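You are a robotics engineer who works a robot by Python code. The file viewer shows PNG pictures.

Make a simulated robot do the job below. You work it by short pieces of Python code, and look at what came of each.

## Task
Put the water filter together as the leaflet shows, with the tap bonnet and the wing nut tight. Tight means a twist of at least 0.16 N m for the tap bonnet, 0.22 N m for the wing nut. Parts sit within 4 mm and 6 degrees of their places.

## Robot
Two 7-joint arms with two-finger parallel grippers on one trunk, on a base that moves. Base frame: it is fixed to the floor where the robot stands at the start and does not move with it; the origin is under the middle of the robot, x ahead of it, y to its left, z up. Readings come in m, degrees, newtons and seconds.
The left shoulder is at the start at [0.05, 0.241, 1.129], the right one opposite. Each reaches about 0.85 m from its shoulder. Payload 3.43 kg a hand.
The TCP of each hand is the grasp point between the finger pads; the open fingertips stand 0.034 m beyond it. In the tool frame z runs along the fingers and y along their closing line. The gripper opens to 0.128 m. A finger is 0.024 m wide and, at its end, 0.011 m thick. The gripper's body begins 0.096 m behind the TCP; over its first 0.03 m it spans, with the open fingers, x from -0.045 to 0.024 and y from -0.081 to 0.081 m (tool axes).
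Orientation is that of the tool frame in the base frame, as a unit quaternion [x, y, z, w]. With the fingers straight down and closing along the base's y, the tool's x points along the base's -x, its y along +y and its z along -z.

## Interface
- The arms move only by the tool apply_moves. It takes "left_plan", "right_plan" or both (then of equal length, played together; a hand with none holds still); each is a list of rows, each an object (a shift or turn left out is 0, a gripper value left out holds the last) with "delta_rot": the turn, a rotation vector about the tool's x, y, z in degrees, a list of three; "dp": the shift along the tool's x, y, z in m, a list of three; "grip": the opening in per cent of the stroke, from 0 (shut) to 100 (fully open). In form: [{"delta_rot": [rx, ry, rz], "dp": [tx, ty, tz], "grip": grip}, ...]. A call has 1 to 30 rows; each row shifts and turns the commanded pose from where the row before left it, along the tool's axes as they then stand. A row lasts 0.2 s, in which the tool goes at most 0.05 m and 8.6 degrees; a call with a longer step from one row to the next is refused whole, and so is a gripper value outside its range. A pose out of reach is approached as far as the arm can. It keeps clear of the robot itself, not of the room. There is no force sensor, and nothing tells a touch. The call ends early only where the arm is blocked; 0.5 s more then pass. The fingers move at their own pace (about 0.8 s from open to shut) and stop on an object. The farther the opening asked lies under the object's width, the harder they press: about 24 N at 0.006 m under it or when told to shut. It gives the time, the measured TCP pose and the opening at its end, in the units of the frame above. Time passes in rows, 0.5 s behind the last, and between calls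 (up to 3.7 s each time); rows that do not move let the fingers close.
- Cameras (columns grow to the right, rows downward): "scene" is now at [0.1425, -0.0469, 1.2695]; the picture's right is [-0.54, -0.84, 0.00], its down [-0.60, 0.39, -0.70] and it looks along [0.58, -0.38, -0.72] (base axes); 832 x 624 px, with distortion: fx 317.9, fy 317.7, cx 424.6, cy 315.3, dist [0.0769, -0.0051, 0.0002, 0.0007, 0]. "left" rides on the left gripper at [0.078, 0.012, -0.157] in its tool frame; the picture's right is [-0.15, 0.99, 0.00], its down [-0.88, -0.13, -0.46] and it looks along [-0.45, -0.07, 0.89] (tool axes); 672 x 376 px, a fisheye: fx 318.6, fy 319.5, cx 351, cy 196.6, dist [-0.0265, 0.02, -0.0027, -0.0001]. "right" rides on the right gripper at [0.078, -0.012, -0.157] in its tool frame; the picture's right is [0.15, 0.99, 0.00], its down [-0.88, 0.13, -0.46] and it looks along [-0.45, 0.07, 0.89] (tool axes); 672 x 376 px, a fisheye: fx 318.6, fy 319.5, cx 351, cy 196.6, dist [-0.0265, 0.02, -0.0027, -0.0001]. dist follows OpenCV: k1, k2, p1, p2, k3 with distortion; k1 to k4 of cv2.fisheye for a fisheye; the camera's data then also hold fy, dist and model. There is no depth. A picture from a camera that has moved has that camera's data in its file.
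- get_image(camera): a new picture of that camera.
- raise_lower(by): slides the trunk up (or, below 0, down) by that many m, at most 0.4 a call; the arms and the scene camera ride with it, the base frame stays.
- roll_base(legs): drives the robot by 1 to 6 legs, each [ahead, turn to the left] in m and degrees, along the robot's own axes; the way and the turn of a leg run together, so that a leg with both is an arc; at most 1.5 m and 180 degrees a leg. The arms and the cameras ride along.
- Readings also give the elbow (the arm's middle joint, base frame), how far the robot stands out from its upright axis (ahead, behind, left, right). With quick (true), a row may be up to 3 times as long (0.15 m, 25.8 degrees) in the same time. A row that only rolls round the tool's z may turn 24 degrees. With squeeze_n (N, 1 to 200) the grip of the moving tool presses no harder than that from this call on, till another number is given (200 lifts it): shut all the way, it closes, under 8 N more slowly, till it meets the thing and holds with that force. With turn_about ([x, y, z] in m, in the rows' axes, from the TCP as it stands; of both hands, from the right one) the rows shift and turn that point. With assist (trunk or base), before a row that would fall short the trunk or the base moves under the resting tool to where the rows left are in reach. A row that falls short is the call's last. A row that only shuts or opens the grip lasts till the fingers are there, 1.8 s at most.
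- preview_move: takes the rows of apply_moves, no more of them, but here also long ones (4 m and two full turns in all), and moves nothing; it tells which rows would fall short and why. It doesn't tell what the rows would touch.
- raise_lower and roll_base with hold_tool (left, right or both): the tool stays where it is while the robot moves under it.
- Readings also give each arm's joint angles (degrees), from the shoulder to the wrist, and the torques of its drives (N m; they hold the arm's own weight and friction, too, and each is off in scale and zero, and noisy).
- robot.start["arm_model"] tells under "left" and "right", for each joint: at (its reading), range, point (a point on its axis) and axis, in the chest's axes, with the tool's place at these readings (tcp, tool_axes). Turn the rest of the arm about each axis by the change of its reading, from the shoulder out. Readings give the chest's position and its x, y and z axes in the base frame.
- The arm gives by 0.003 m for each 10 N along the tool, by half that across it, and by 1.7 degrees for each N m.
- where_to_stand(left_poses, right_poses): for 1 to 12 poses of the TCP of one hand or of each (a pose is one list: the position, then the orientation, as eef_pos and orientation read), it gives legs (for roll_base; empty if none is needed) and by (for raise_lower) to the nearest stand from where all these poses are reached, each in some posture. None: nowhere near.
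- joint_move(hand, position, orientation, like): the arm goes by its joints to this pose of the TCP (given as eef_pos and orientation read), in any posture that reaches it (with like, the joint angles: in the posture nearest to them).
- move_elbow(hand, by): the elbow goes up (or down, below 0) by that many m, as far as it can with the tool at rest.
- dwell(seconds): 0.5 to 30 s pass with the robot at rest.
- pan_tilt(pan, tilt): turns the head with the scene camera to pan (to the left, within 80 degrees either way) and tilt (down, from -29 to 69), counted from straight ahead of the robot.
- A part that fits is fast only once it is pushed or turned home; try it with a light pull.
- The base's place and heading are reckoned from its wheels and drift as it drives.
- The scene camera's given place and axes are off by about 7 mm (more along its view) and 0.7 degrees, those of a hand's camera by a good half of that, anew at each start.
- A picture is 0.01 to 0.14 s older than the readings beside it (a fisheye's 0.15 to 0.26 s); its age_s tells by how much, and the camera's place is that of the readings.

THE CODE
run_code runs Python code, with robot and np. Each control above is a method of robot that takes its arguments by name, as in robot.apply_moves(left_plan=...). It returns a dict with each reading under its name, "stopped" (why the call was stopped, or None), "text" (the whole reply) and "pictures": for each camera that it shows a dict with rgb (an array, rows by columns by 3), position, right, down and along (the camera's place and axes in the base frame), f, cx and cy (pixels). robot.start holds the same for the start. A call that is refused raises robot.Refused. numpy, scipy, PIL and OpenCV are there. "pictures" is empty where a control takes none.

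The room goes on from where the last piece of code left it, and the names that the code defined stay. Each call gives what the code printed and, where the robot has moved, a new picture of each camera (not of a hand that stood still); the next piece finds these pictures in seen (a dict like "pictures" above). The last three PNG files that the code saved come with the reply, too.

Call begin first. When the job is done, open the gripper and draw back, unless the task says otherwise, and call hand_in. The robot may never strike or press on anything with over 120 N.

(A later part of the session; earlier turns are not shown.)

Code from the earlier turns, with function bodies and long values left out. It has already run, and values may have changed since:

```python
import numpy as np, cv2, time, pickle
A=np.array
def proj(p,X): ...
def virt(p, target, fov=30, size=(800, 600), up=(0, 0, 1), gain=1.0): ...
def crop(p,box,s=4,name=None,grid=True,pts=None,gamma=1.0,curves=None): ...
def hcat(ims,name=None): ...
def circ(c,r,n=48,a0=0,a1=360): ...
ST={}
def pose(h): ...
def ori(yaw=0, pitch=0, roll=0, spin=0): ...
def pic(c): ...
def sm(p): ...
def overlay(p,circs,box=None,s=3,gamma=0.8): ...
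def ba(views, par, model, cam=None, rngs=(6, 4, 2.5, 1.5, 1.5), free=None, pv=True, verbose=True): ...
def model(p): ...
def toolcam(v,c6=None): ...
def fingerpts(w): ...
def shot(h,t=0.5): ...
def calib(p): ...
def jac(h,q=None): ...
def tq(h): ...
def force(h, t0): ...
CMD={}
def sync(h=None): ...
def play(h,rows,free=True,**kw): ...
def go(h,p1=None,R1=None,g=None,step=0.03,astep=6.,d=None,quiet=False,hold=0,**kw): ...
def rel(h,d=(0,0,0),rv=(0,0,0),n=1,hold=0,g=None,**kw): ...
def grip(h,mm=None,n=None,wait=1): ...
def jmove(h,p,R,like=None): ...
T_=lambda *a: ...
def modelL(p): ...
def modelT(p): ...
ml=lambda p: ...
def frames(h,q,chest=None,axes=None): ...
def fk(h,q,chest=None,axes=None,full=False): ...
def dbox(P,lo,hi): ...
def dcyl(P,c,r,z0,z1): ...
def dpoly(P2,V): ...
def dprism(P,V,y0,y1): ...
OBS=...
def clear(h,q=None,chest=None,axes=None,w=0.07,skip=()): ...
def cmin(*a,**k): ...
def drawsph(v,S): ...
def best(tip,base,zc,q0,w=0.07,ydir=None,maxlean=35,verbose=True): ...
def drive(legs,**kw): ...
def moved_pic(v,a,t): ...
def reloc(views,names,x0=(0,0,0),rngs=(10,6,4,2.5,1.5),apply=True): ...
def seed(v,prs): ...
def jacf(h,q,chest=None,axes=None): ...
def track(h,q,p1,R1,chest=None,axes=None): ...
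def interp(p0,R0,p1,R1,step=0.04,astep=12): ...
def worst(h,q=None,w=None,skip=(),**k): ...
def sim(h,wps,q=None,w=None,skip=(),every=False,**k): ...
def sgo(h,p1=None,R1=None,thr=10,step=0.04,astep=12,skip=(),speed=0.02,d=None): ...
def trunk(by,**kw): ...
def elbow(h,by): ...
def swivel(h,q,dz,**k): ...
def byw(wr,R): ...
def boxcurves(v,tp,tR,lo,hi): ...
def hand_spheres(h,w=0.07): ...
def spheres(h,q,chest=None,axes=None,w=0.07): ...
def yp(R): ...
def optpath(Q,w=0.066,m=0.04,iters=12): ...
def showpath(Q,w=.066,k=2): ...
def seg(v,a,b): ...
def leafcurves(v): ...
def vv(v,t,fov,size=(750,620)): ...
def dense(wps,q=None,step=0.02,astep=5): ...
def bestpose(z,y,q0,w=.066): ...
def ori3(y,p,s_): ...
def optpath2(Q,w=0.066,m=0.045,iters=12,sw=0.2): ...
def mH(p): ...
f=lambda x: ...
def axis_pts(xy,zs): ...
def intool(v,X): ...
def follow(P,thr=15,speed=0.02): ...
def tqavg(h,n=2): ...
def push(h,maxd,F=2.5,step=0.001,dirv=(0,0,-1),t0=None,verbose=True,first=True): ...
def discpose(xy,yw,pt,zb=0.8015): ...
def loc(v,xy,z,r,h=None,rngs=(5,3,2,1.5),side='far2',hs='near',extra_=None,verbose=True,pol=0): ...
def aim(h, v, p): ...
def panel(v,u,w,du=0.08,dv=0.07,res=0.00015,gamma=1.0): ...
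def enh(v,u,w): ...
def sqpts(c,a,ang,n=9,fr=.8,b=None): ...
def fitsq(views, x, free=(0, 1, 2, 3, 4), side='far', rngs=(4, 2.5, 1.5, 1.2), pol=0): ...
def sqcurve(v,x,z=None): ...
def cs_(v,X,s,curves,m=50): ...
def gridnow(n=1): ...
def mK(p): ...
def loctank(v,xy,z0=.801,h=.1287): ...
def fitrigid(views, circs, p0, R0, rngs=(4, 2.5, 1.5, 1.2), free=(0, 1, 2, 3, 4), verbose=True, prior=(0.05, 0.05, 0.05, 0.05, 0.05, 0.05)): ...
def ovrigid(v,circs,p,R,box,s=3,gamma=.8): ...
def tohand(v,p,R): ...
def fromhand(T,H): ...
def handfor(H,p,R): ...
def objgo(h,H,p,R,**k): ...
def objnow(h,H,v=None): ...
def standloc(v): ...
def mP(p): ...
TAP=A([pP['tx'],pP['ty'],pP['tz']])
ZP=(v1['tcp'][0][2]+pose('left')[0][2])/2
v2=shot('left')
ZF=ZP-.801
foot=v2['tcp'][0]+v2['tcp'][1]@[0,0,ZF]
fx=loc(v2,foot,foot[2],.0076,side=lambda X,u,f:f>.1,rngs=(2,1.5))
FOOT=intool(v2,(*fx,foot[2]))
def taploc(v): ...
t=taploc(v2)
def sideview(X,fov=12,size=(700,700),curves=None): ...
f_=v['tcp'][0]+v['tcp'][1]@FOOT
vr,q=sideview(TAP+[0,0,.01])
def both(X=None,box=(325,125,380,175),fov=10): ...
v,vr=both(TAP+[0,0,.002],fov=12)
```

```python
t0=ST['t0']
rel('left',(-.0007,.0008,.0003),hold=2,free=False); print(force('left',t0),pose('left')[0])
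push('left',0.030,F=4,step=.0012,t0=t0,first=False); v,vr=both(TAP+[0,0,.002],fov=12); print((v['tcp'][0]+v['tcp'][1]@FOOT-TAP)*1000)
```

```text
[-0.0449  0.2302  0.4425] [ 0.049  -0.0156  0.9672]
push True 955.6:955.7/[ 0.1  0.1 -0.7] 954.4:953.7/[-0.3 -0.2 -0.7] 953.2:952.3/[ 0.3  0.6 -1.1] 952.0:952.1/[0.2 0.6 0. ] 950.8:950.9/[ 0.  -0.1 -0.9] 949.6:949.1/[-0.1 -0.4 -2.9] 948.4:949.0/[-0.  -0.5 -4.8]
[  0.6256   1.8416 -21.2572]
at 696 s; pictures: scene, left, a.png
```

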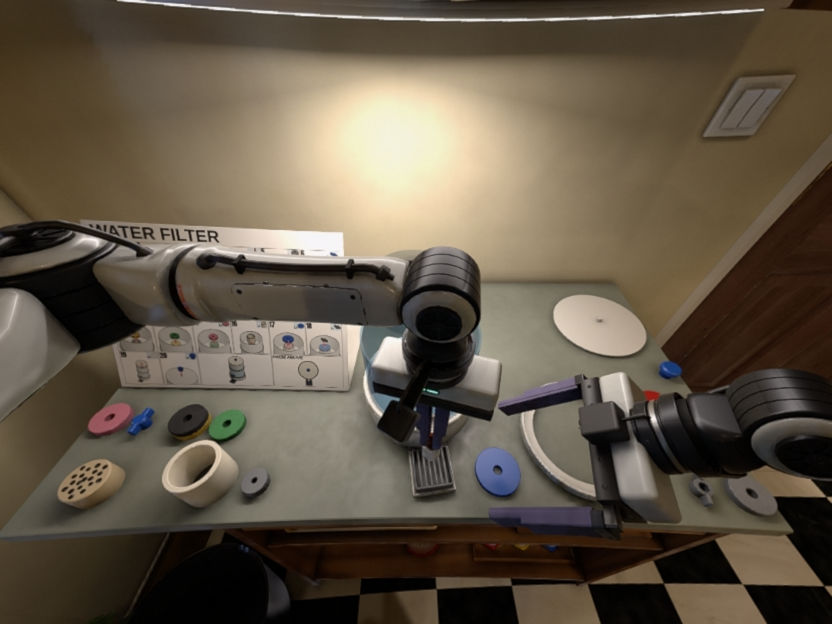

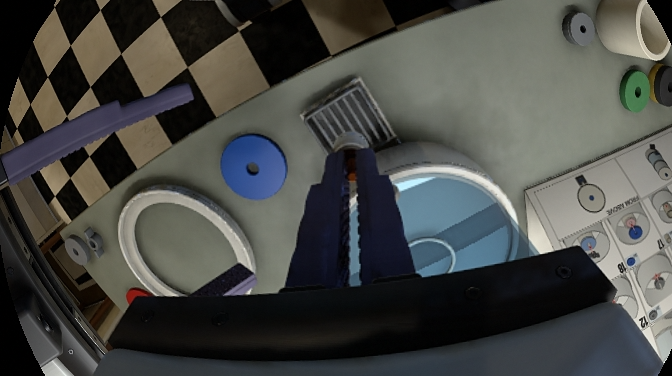

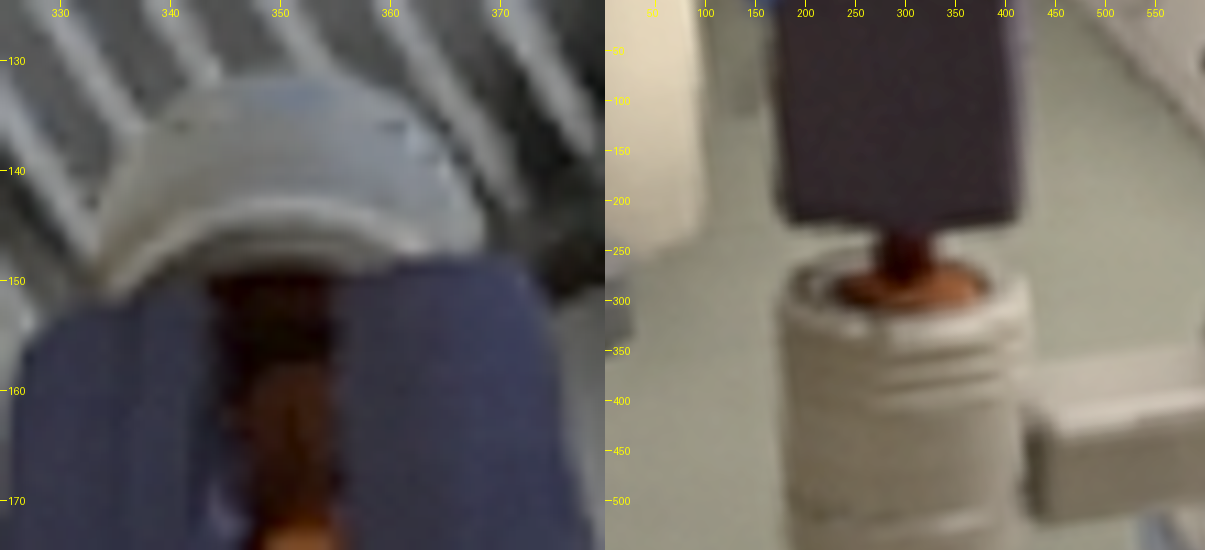

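```python
rel('left',(0,0,.0015),hold=1,free=False); grip('left',10); grip('left',26); go('left',d=(0,0,.05),step=.012); vl=shot('left')
vr,q=sideview(TAP+[0,0,.005],14,(600,600))
go('left',(0.03,0.13,1.0),ori(-15,0),g=56)
go('left',(0.031,0.225,0.875),ori(-75,-12)); B1=shot('left')
go('left',(0.04,0.20,0.87),ori(60,-5)) if False else None
bx=A([.0314,.2536,.816])
hcat([crop(vl,(325,115,385,175),10,gamma=.7),crop(q,(0,0,600,600),1,gamma=.8,grid=False)],'a.png'); print(worst('left'))
```

```text
left width 0.0096
left width 0.0255
left at [ 0.0491 -0.0149  1.0002] err [-0.5 -0.2  0.3] [ 0.2 -0.  -0. ] w 0.0255 q [ 87  11 -81 108  90 -99  82]
left at [0.0278 0.1287 1.0041] err [-2.2 -1.3  4.1] [-0.2 -0.1  0.1] w 0.0567 q [  85   40  -77  130   93 -100   75]
left at [0.0318 0.2262 0.8721] err [ 0.8  1.2 -2.9] [-0.   0.1 -0.1] w 0.0567 q [ 74  50 -94 126  72 -95   3]
(41, 'sleeve', 58)
at 706 s; pictures: scene, left, a.png
```

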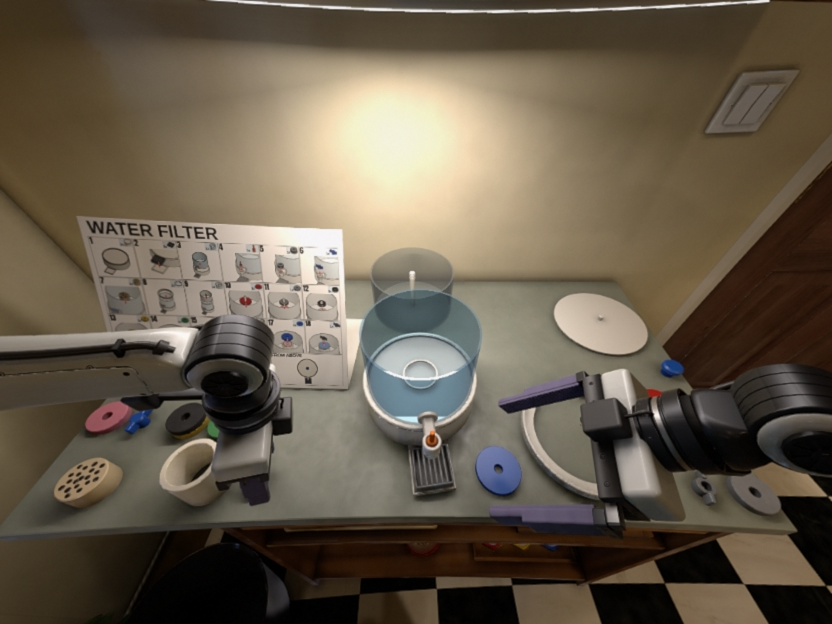

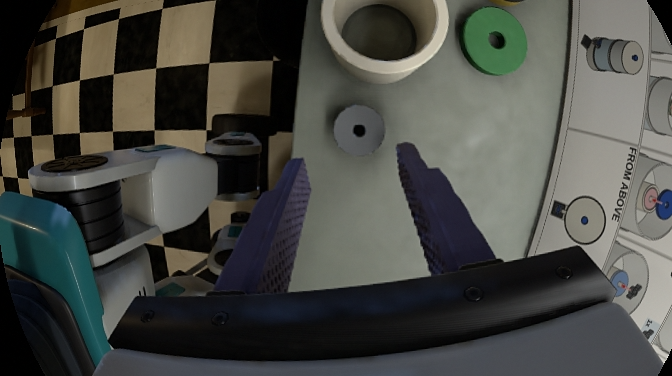

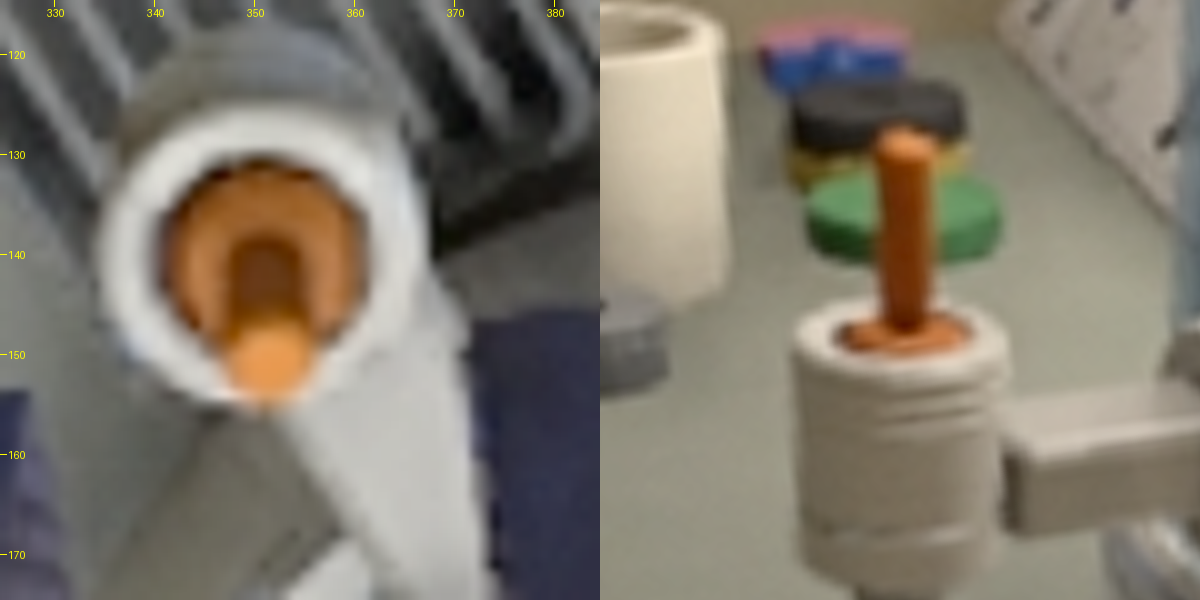

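```python
def bonloc(v,xy,z=.816): return loc(v,xy,z,.0179,.0042,hs='all',rngs=(3,2,1.5))
xy=bonloc(B1,bx)
go('left',(*xy,.862),ori(-88,0),g=50,step=.012); v=shot('left'); xy=bonloc(v,xy); print(worst('left'))
go('left',aim('left',v,(*xy,.841)),step=.007,hold=1); 
for i in range(3):
    v=shot('left'); xy=bonloc(v,xy); t=intool(v,(*xy,.816)); print(t*1000)
    if np.abs(t[:2]).max()<.0005 and abs(t[2]-.025)<.0012: break
    rel('left',v['tcp'][1]@(t-[0,0,.025]),hold=1)
grip('left',0,n=12,wait=2); v1=shot('left'); xy=bonloc(v1,xy); BIN=intool(v1,(*xy,.816)); print(BIN*1000)
go('left',d=(0,0,.03),step=.01); v2=shot('left')
hcat([crop(v,(310,125,395,205),7,gamma=.7) for v in(v1,v2)],'a.png')
```

```text
loc [ 31.7 254.4] shift [0.3 0.8] n 40 res 0.30
left at [0.0344 0.2528 0.8617] err [ 2.7 -1.6 -0.3] [-0.   0.3 -0.2] w 0.0508 q [ 71  65 -94 129  70 -79 -22]
loc [ 31.2 255.3] shift [-0.4  0.9] n 42 res 0.27
(25, 'sleeve', 57)
left at [0.0312 0.2543 0.8424] err [-0.1 -1.5 -0.8] [0.1 0.2 0. ] w 0.0508 q [ 69  64 -95 128  68 -77 -22]
loc [ 32.8 253.7] shift [ 1.6 -1.6] n 42 res 0.31
[-0.0524  1.4802 26.0145]
loc [ 31.2 253.9] shift [-1.6  0.2] n 42 res 0.41
[ 0.075   0.4115 24.7313]
left width 0.034
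loc [ 32.8 254.9] shift [1.6 1. ] n 35 res 0.29
[-0.4713  0.3192 24.1361]
left at [0.0316 0.255  0.8732] err [-1.2 -0.4  1.2] [ 0.1 -0.1 -0.2] w 0.034 q [ 72  66 -92 130  72 -81 -22]
at 714 s; pictures: scene, left, a.png
```

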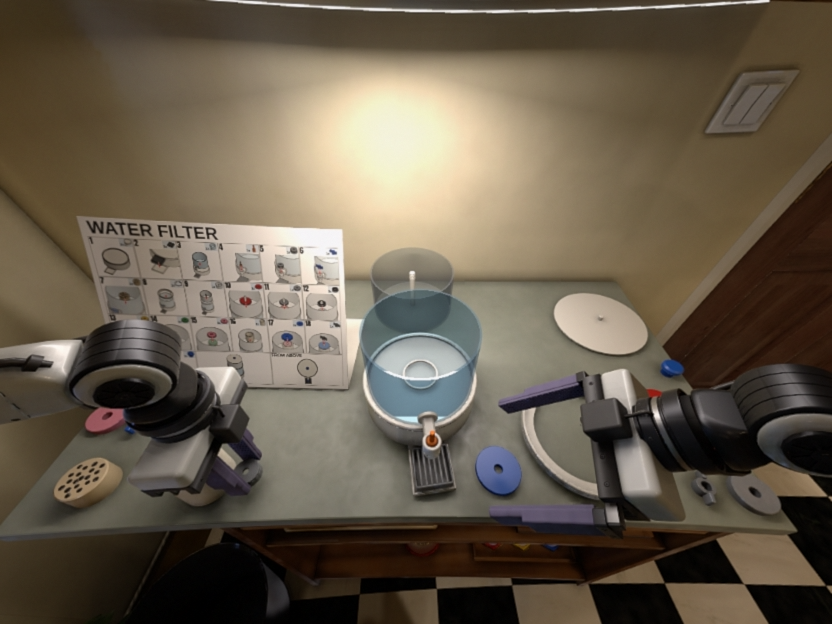

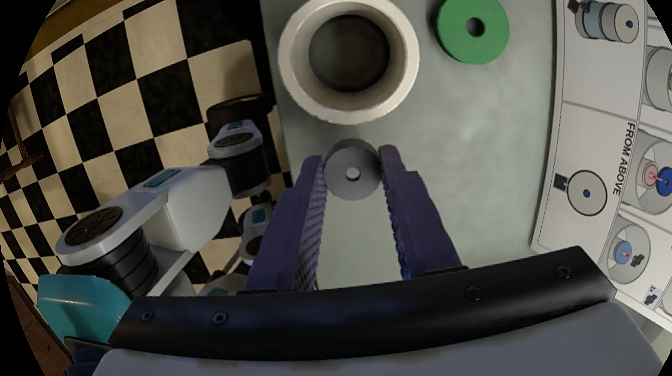

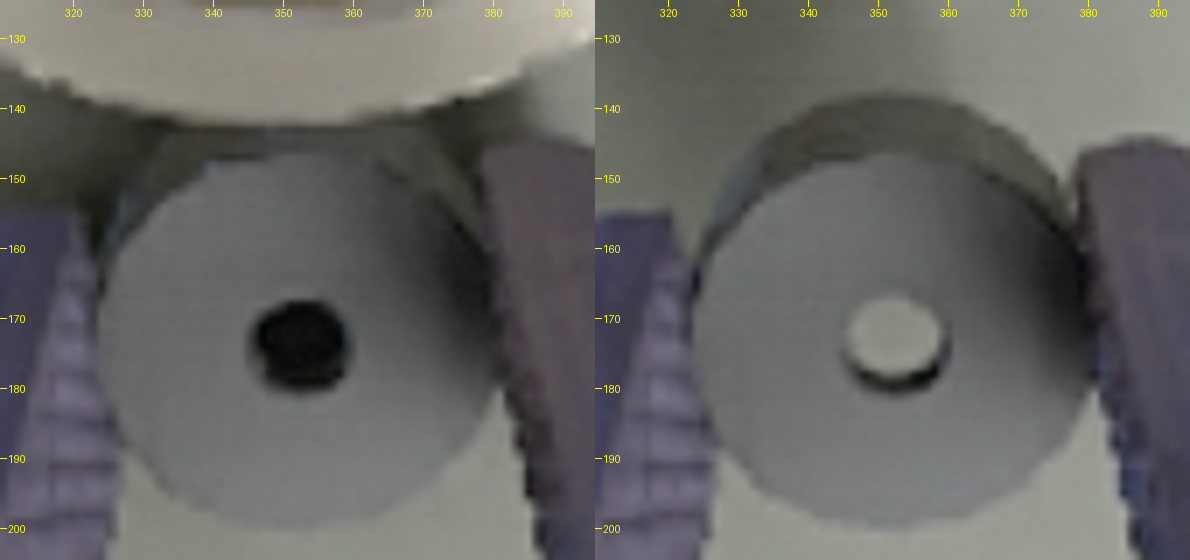

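```python
go('left',(0.03,0.2,0.93),ori(-70,0)); go('left',(0.025,0.11,0.99),ori(0,0))
go('left',(TAP[0],TAP[1],0.985),ori(60,0),step=.02); v=shot('left')
go('left',aim('left',v,A([TAP[0],TAP[1],.9485])-v['tcp'][1]@BIN),step=.006,hold=1)
def both(X,box=(320,130,385,205),fov=14,curves=None):
    v=shot('left'); vr,q=sideview(X,fov,(640,640))
    hcat([crop(v,box,9,gamma=.7,curves=curves(v) if curves else None),crop(q,(0,0,640,640),1,gamma=.8,curves=[seg(q,TAP-[0,0,.02],TAP+[0,0,.05])])],'a.png'); return v,vr
v,vr=both(TAP+[0,0,.02],curves=lambda v:[proj(v,circ(TAP,.0126))]); print((v['tcp'][0]+v['tcp'][1]@BIN-TAP)*1000)
```

```text
left at [0.0301 0.2022 0.9299] err [ 0.1  2.2 -0.1] [0.3 0.3 0.3] w 0.034 q [ 81  56 -88 134  82 -89   8]
left at [0.0238 0.1093 0.9895] err [-1.2 -0.7 -0.5] [ 0.2 -0.3 -0.2] w 0.034 q [ 87  36 -82 129  92 -96  93]
left at [ 0.0505 -0.0177  0.9859] err [ 1.8 -1.   0.9] [0.  0.  0.2] w 0.034 q [ 88  11 -84 108  90 -96 157]
left at [ 0.0484 -0.0175  0.9721] err [ 2.1 -0.5  0.1] [-0.  0.  0.] w 0.034 q [ 86  11 -86 109  88 -94 157]
[ 0.2348  0.8224 41.4195]
at 723 s; pictures: scene, left, a.png
```

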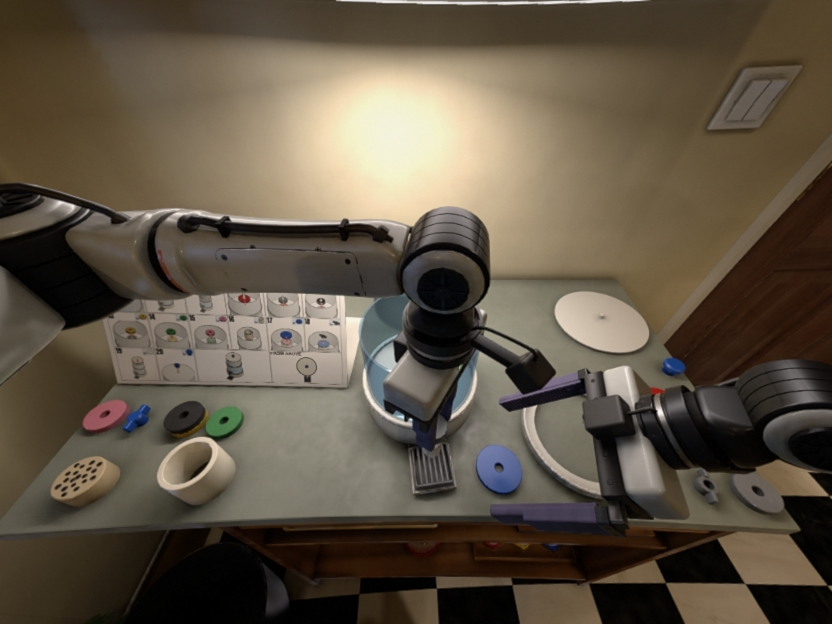

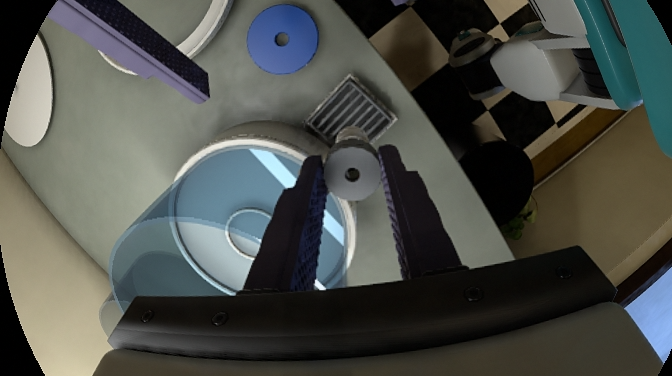

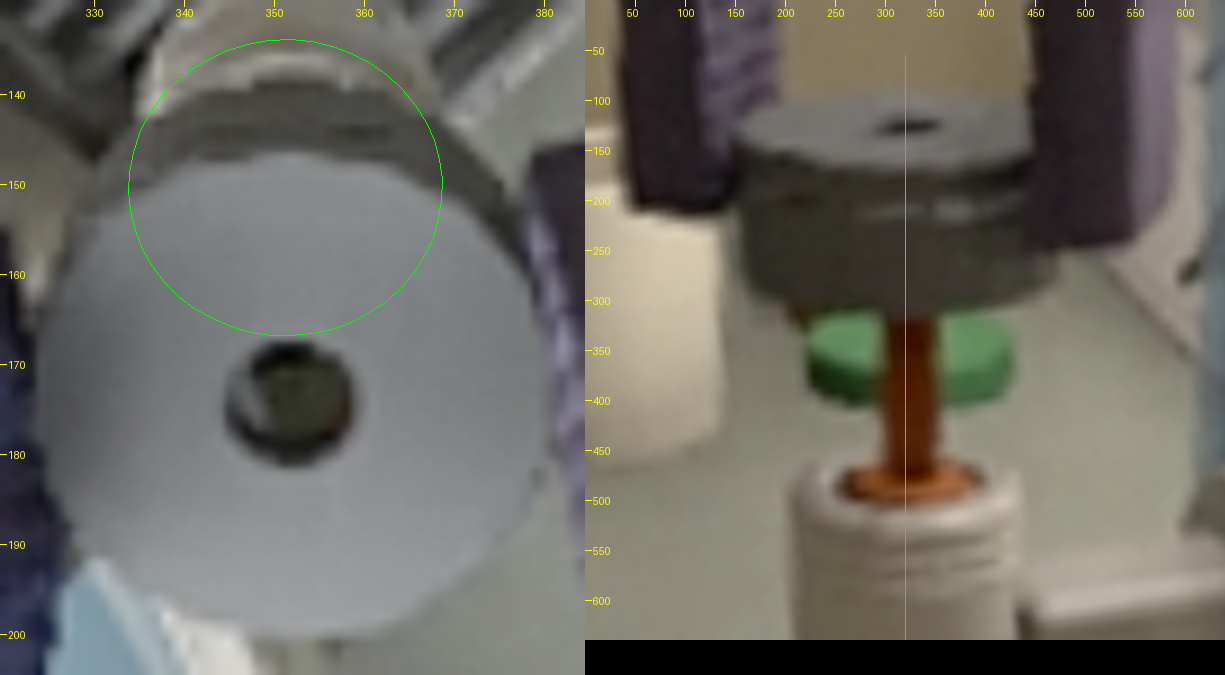

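```python
b=v['tcp'][0]+v['tcp'][1]@BIN
rel('left',(.0002,-.0005,-.006),n=2,hold=1,free=False); t0=tqavg('left')
push('left',0.006,F=2.5,step=.002,t0=t0,first=False)
v,vr=both(TAP+[0,0,.015],box=(330,150,375,195),curves=lambda v:[proj(v,circ((TAP[0],TAP[1],.929),.0035))]); print((v['tcp'][0]+v['tcp'][1]@BIN-TAP)*1000)
```

```text
push False 964.1:963.9/[ 0.1 -0.2 -1.3] 962.1:962.8/[ 0.2  0.1 -0.8] 960.1:959.8/[ 0.1 -0.2  0.3]
[ 0.1002 -1.236  29.601 ]
at 726 s; pictures: scene, left, a.png
```

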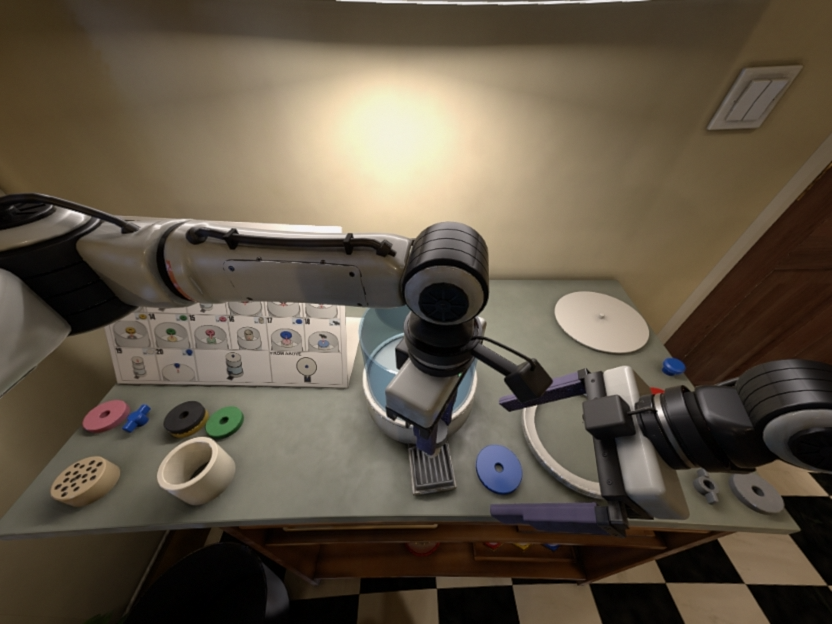

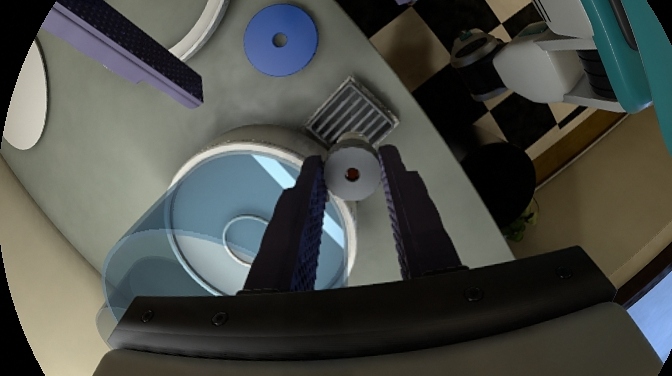

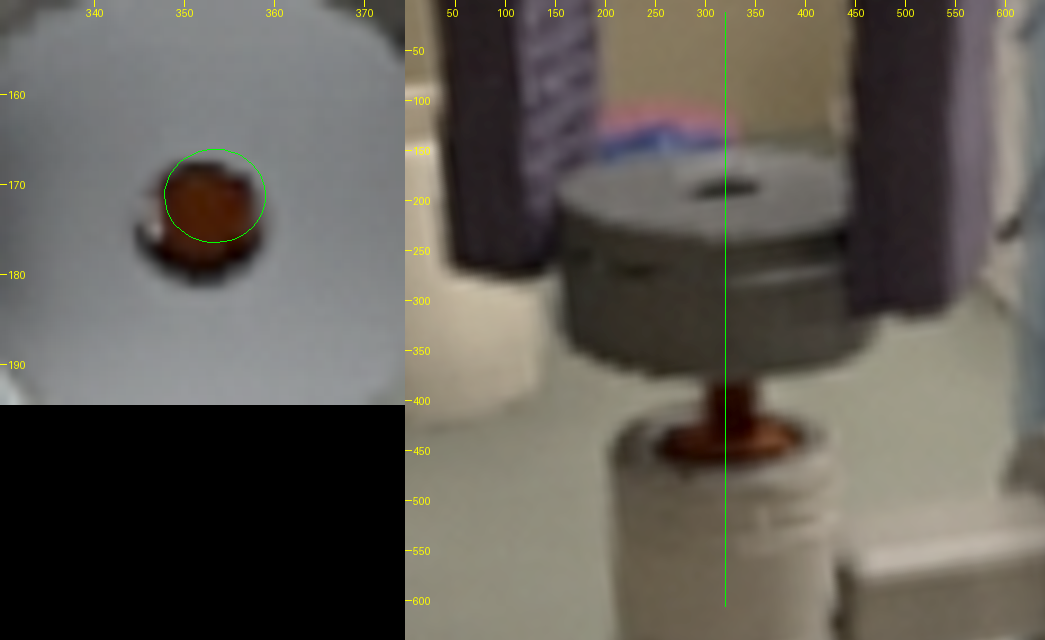

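```python
rel('left',(0,.001,0),hold=1,free=False)
push('left',0.024,F=3,step=.0012,t0=t0,first=False)
v,vr=both(TAP+[0,0,.01],box=(330,150,375,195)); print((v['tcp'][0]+v['tcp'][1]@BIN-TAP)*1000)
```

```text
push True 958.9:959.5/[-0.5 -0.1 -2. ] 957.7:958.7/[-0.7 -0.3 -4.7]
[-0.8194 -0.6958 27.9281]
at 728 s; pictures: scene, a.png
```

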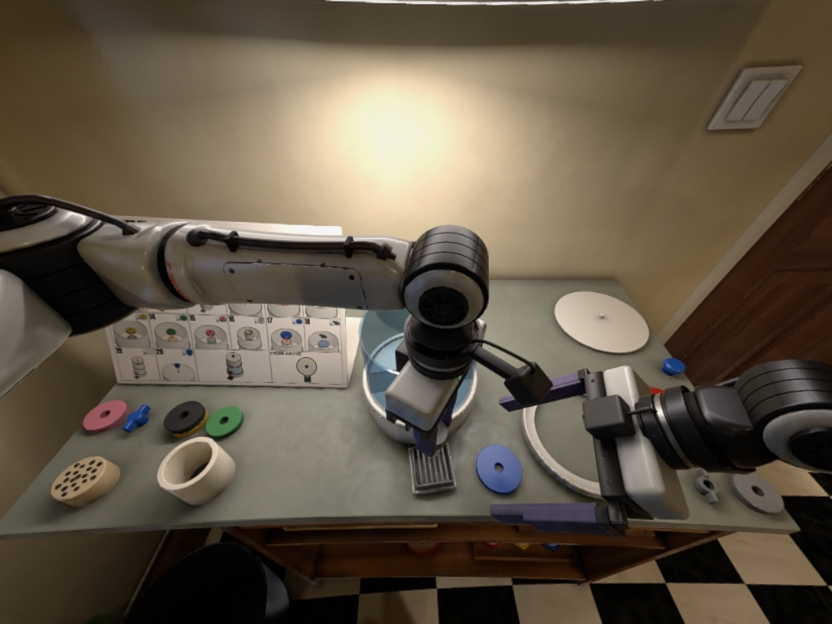

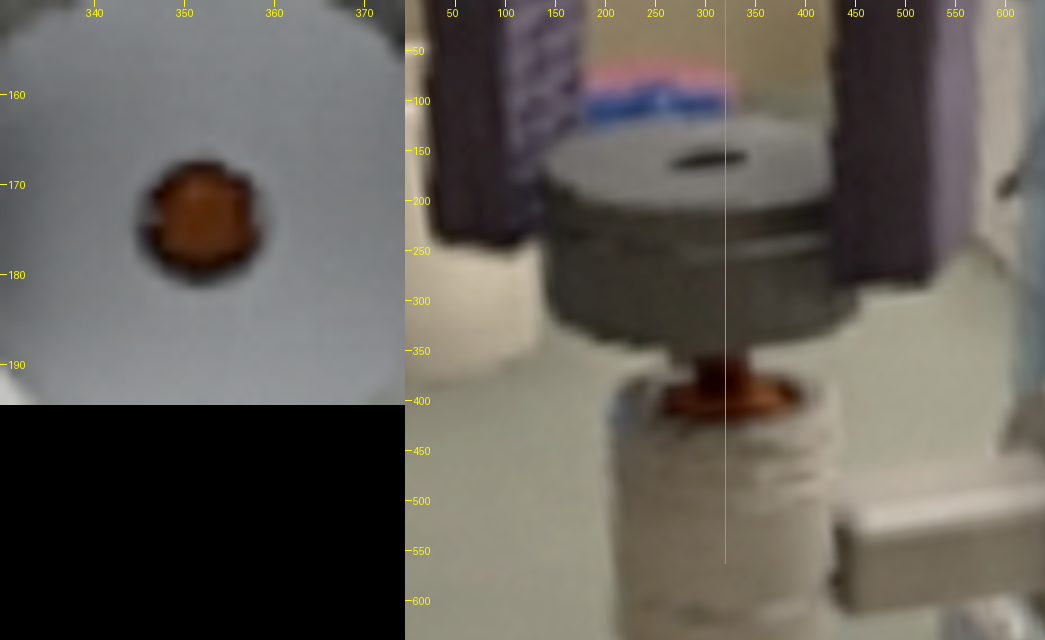

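```python
import glob
import re,ast
defs={}
for i in range(1,18):
    s=open('lib%d.py'%i).read()
    try:
        t=ast.parse(s)
    except Exception as e:
        print(i,e); continue
    for n in t.body:
        if isinstance(n,ast.FunctionDef): defs[n.name]=(i,ast.get_source_segment(s,n))
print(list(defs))
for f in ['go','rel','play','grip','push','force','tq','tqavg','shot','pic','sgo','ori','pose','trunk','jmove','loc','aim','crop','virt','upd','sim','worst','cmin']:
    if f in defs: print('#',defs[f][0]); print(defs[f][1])
```

```text
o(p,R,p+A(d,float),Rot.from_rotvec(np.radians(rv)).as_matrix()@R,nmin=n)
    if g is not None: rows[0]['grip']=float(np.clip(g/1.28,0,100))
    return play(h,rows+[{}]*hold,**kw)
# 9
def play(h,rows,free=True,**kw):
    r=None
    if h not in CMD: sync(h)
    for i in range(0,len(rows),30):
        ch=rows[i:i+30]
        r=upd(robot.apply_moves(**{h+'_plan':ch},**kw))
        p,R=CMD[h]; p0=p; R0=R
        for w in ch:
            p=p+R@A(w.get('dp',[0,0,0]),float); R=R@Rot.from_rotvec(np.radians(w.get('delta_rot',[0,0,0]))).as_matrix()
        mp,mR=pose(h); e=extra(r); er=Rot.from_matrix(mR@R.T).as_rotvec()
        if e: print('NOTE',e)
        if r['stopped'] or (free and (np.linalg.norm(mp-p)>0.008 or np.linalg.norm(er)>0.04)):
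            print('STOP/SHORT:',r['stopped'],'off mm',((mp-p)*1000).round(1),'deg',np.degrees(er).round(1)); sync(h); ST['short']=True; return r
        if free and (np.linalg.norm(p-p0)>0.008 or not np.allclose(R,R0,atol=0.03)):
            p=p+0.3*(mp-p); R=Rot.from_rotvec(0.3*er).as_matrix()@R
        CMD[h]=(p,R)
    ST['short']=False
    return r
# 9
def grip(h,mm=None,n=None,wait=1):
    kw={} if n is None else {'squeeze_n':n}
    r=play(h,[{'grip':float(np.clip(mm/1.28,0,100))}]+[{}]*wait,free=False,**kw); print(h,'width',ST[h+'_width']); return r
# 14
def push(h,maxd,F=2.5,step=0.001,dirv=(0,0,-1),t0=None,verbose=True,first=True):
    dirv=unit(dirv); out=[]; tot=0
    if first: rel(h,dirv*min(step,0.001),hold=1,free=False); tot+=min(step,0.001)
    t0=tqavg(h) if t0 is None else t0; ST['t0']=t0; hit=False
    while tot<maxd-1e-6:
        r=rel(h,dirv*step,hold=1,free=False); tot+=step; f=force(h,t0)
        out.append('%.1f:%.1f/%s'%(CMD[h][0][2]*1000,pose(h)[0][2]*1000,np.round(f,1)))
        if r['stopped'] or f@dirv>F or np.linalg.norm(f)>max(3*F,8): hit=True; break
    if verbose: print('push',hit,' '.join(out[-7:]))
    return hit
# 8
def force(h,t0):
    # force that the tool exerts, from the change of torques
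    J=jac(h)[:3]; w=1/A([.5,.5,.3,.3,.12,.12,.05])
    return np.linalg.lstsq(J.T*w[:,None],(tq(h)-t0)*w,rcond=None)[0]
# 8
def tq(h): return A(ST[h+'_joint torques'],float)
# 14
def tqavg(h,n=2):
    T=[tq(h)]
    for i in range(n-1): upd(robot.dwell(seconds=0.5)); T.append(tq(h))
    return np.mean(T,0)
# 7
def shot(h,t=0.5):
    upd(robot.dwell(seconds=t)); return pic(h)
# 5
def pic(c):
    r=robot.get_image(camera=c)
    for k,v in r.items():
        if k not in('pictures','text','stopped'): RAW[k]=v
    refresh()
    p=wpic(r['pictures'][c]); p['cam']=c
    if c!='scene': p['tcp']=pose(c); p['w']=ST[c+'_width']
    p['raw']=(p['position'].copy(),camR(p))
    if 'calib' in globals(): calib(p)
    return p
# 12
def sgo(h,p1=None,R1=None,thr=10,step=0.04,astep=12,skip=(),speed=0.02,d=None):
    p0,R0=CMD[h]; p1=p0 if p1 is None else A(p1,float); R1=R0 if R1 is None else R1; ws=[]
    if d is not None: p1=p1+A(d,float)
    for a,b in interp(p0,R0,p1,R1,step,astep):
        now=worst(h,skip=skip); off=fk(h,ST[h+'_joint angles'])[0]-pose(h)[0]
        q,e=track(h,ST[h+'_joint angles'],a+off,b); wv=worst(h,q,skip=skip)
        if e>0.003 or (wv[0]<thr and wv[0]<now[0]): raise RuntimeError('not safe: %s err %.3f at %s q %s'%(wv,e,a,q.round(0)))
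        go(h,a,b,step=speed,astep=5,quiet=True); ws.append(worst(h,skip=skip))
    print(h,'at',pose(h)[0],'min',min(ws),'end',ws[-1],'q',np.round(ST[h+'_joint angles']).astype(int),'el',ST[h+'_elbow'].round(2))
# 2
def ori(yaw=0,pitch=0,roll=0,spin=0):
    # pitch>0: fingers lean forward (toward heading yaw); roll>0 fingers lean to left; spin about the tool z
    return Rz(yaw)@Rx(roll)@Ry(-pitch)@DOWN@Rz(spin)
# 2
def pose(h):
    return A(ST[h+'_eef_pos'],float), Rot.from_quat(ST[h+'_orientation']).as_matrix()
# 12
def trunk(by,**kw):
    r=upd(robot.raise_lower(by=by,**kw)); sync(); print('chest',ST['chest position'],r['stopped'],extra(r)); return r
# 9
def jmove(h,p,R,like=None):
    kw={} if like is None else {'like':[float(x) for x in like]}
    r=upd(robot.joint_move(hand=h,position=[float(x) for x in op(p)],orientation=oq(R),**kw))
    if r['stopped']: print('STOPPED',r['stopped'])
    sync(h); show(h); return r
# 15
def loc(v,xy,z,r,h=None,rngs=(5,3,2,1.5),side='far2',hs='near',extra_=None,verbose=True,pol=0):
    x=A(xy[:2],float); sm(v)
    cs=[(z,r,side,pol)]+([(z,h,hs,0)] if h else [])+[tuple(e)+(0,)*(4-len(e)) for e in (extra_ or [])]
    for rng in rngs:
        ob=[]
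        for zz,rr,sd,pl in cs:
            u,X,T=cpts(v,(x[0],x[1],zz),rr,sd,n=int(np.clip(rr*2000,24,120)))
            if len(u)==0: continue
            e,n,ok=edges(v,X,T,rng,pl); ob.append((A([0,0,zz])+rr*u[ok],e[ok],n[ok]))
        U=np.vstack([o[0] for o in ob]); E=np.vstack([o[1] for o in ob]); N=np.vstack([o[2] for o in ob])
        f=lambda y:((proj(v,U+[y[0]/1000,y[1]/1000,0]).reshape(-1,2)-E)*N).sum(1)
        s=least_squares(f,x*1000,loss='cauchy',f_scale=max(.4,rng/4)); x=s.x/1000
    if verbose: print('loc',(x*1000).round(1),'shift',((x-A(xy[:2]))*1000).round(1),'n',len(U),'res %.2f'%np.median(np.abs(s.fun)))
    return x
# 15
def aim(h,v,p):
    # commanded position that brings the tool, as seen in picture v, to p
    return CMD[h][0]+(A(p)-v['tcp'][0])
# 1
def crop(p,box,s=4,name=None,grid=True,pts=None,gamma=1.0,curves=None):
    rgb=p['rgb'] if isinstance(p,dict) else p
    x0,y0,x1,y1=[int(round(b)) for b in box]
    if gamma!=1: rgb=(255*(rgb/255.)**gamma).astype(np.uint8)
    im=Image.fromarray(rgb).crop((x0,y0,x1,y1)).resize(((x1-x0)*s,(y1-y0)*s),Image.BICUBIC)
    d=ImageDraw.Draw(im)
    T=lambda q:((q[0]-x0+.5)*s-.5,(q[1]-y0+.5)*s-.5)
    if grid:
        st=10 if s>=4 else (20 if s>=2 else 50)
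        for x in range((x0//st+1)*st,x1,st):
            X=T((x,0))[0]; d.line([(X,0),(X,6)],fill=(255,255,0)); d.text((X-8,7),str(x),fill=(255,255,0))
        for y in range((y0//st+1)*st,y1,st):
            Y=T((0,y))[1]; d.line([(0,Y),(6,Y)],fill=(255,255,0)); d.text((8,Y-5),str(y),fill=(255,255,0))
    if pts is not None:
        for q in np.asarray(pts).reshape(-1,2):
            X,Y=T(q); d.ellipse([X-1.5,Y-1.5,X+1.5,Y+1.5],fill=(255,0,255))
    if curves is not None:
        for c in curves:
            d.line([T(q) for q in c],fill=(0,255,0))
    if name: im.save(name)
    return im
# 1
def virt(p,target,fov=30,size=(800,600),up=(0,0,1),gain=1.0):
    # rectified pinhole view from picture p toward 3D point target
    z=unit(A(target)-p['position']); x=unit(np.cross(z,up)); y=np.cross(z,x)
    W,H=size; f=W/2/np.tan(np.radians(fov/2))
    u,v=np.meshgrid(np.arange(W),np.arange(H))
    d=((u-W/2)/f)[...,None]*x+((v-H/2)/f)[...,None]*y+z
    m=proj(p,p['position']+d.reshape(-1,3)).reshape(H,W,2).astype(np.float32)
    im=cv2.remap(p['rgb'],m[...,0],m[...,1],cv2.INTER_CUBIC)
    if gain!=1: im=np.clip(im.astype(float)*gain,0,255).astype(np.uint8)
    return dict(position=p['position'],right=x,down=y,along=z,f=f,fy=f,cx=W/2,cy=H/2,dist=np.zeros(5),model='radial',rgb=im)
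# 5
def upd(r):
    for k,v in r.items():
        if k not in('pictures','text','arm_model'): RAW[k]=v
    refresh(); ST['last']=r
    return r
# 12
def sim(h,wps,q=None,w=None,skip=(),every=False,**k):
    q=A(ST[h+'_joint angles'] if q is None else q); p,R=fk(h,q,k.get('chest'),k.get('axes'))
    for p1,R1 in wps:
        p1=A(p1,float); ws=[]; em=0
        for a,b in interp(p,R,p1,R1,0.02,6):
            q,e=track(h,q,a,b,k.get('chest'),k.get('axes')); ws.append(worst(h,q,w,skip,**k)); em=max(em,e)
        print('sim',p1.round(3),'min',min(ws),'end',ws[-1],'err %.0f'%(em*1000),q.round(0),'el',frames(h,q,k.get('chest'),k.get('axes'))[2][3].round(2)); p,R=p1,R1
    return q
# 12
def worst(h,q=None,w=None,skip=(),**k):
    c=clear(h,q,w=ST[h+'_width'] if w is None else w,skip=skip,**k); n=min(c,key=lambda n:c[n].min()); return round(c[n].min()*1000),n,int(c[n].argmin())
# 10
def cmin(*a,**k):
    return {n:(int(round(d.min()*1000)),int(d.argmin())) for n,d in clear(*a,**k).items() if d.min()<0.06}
at 728 s; pictures: none, as the robot has not moved
```

```python
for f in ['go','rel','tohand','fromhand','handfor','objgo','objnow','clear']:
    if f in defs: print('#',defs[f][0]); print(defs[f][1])
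print({k:(v if np.size(v)<12 else '..') for k,v in OBS.items()} if isinstance(OBS,dict) else OBS)
print(CMD['left'][0],pose('left')[0],force('left',t0))
v,vr=both(TAP+[0,0,.018])
```

```text
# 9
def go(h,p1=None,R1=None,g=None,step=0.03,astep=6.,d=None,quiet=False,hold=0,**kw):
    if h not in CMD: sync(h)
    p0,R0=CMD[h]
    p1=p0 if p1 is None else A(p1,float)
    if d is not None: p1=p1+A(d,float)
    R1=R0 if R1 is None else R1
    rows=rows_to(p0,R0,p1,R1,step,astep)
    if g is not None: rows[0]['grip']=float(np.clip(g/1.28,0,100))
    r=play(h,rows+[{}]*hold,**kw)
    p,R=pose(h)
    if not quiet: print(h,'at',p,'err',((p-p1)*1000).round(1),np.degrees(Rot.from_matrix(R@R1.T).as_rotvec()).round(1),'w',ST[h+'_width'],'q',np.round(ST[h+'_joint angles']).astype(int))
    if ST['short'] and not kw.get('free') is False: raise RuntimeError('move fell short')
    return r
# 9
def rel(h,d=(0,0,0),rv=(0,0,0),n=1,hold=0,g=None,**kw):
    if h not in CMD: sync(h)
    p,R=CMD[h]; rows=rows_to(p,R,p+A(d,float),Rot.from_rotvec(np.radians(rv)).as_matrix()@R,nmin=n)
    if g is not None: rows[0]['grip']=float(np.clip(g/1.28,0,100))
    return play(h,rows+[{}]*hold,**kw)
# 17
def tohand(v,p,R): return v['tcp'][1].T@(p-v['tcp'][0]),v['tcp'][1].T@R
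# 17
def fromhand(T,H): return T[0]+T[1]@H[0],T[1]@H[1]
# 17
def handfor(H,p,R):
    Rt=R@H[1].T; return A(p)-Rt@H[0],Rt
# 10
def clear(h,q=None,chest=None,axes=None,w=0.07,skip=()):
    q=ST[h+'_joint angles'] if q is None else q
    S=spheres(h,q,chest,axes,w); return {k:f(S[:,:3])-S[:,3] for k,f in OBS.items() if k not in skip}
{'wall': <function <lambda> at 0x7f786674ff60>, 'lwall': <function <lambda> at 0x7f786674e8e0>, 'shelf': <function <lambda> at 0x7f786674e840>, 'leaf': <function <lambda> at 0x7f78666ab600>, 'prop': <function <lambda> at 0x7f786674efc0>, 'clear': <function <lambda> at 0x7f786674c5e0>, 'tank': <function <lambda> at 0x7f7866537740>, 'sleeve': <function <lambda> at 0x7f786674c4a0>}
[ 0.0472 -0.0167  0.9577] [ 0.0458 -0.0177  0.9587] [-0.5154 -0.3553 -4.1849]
at 728 s; pictures: scene, a.png
```

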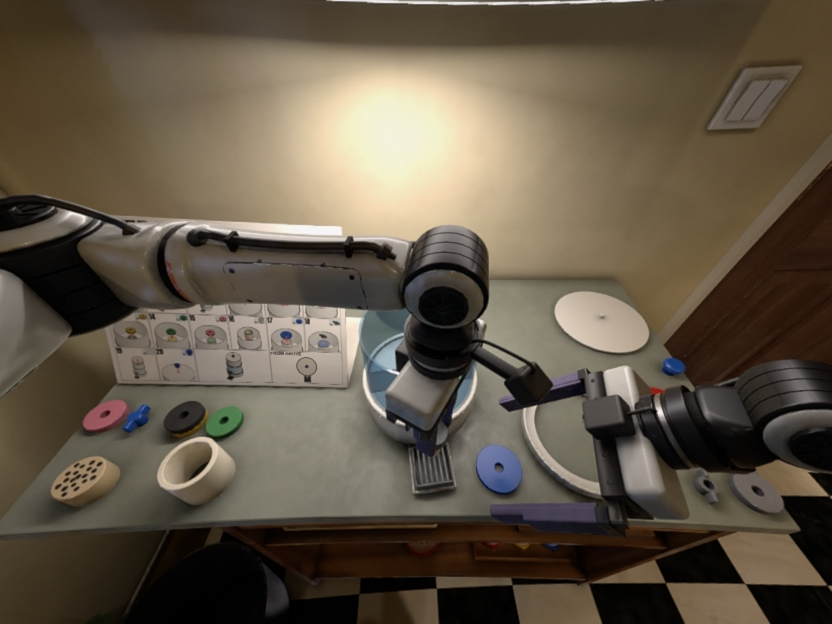

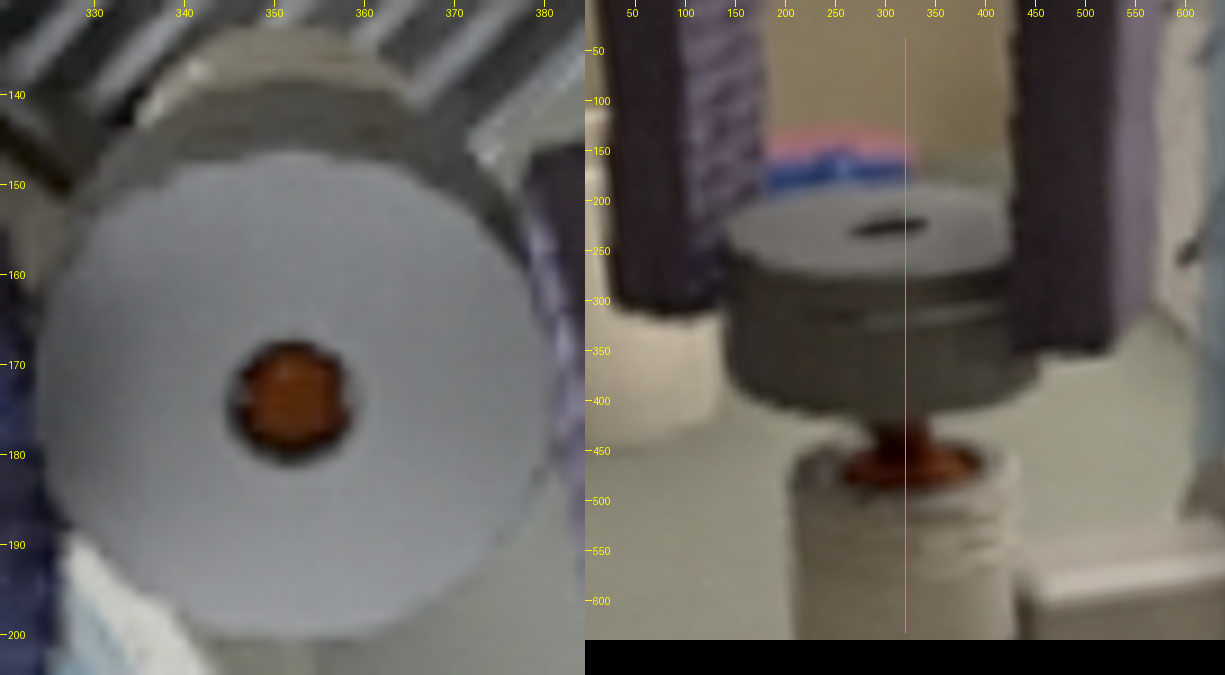

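```python
rel('left',(0,0,.003),hold=1,free=False)
rel('left',(0.0012,0.0003,0),hold=1,free=False)
print(CMD['left'][0],pose('left')[0],force('left',t0))
v,vr=both(TAP+[0,0,.018])
print(v['tcp'][0]+v['tcp'][1]@BIN-TAP)
```

```text
[ 0.0484 -0.0164  0.9607] [ 0.0475 -0.0166  0.9607] [ 0.4128  0.0807 -0.4858]
[0.0002 0.0008 0.0295]
at 730 s; pictures: scene, a.png
```

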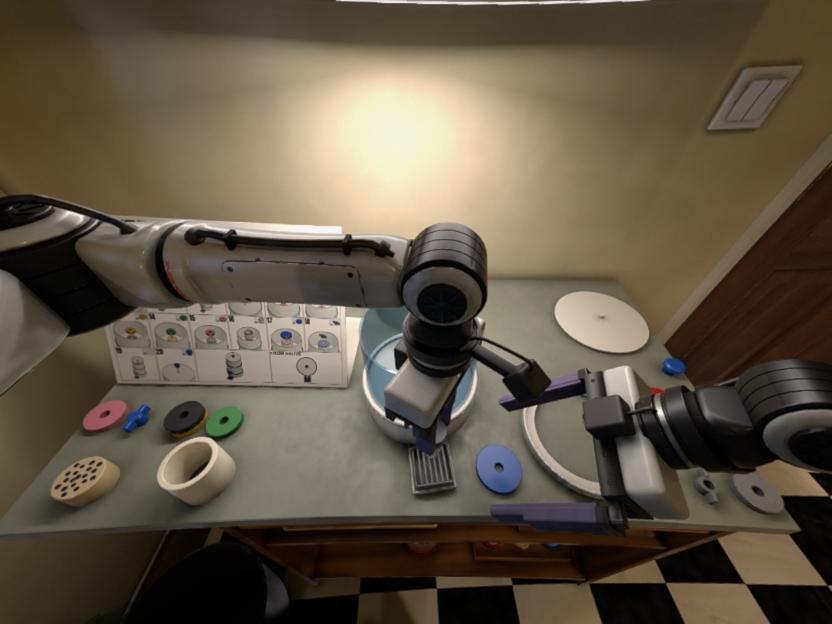

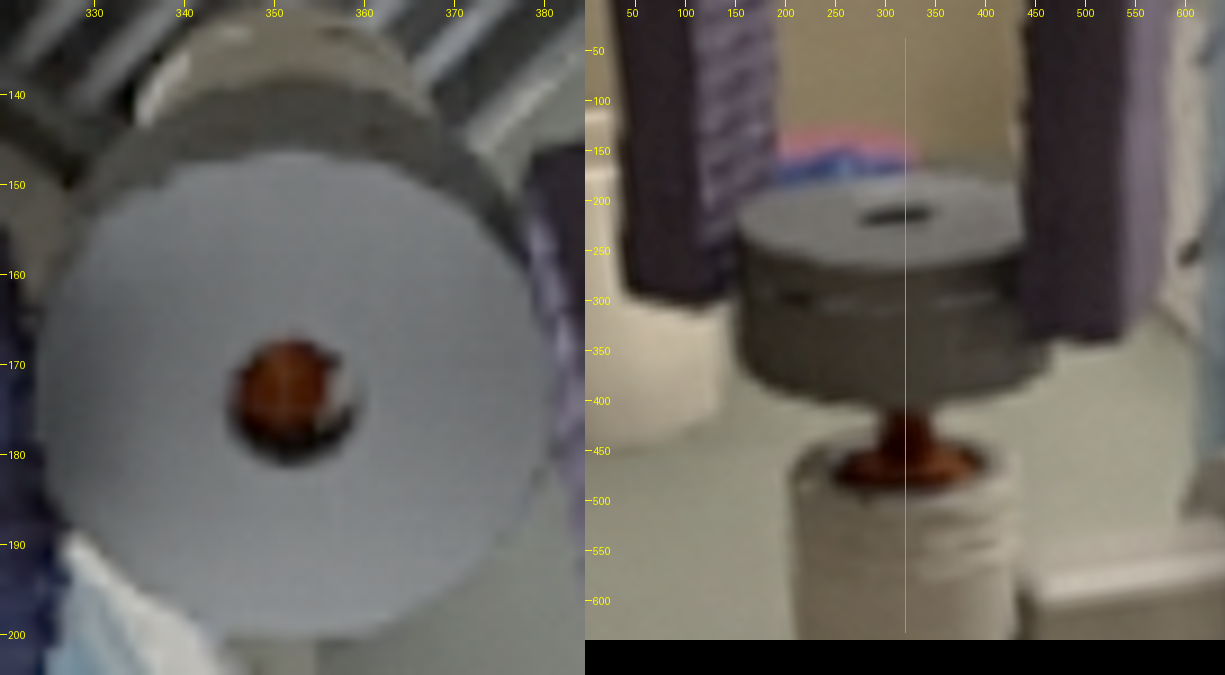

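```python
rel('left',(0.0011,0.0004,0),hold=1,free=False)
print(CMD['left'][0],pose('left')[0],force('left',t0))
v,vr=both(TAP+[0,0,.018])
print(v['tcp'][0]+v['tcp'][1]@BIN-TAP)
```

```text
[ 0.0495 -0.016   0.9607] [ 0.049  -0.0162  0.9607] [ 0.4319  0.1636 -0.1369]
[ 0.0012 -0.0003  0.0292]
at 731 s; pictures: scene, a.png
```

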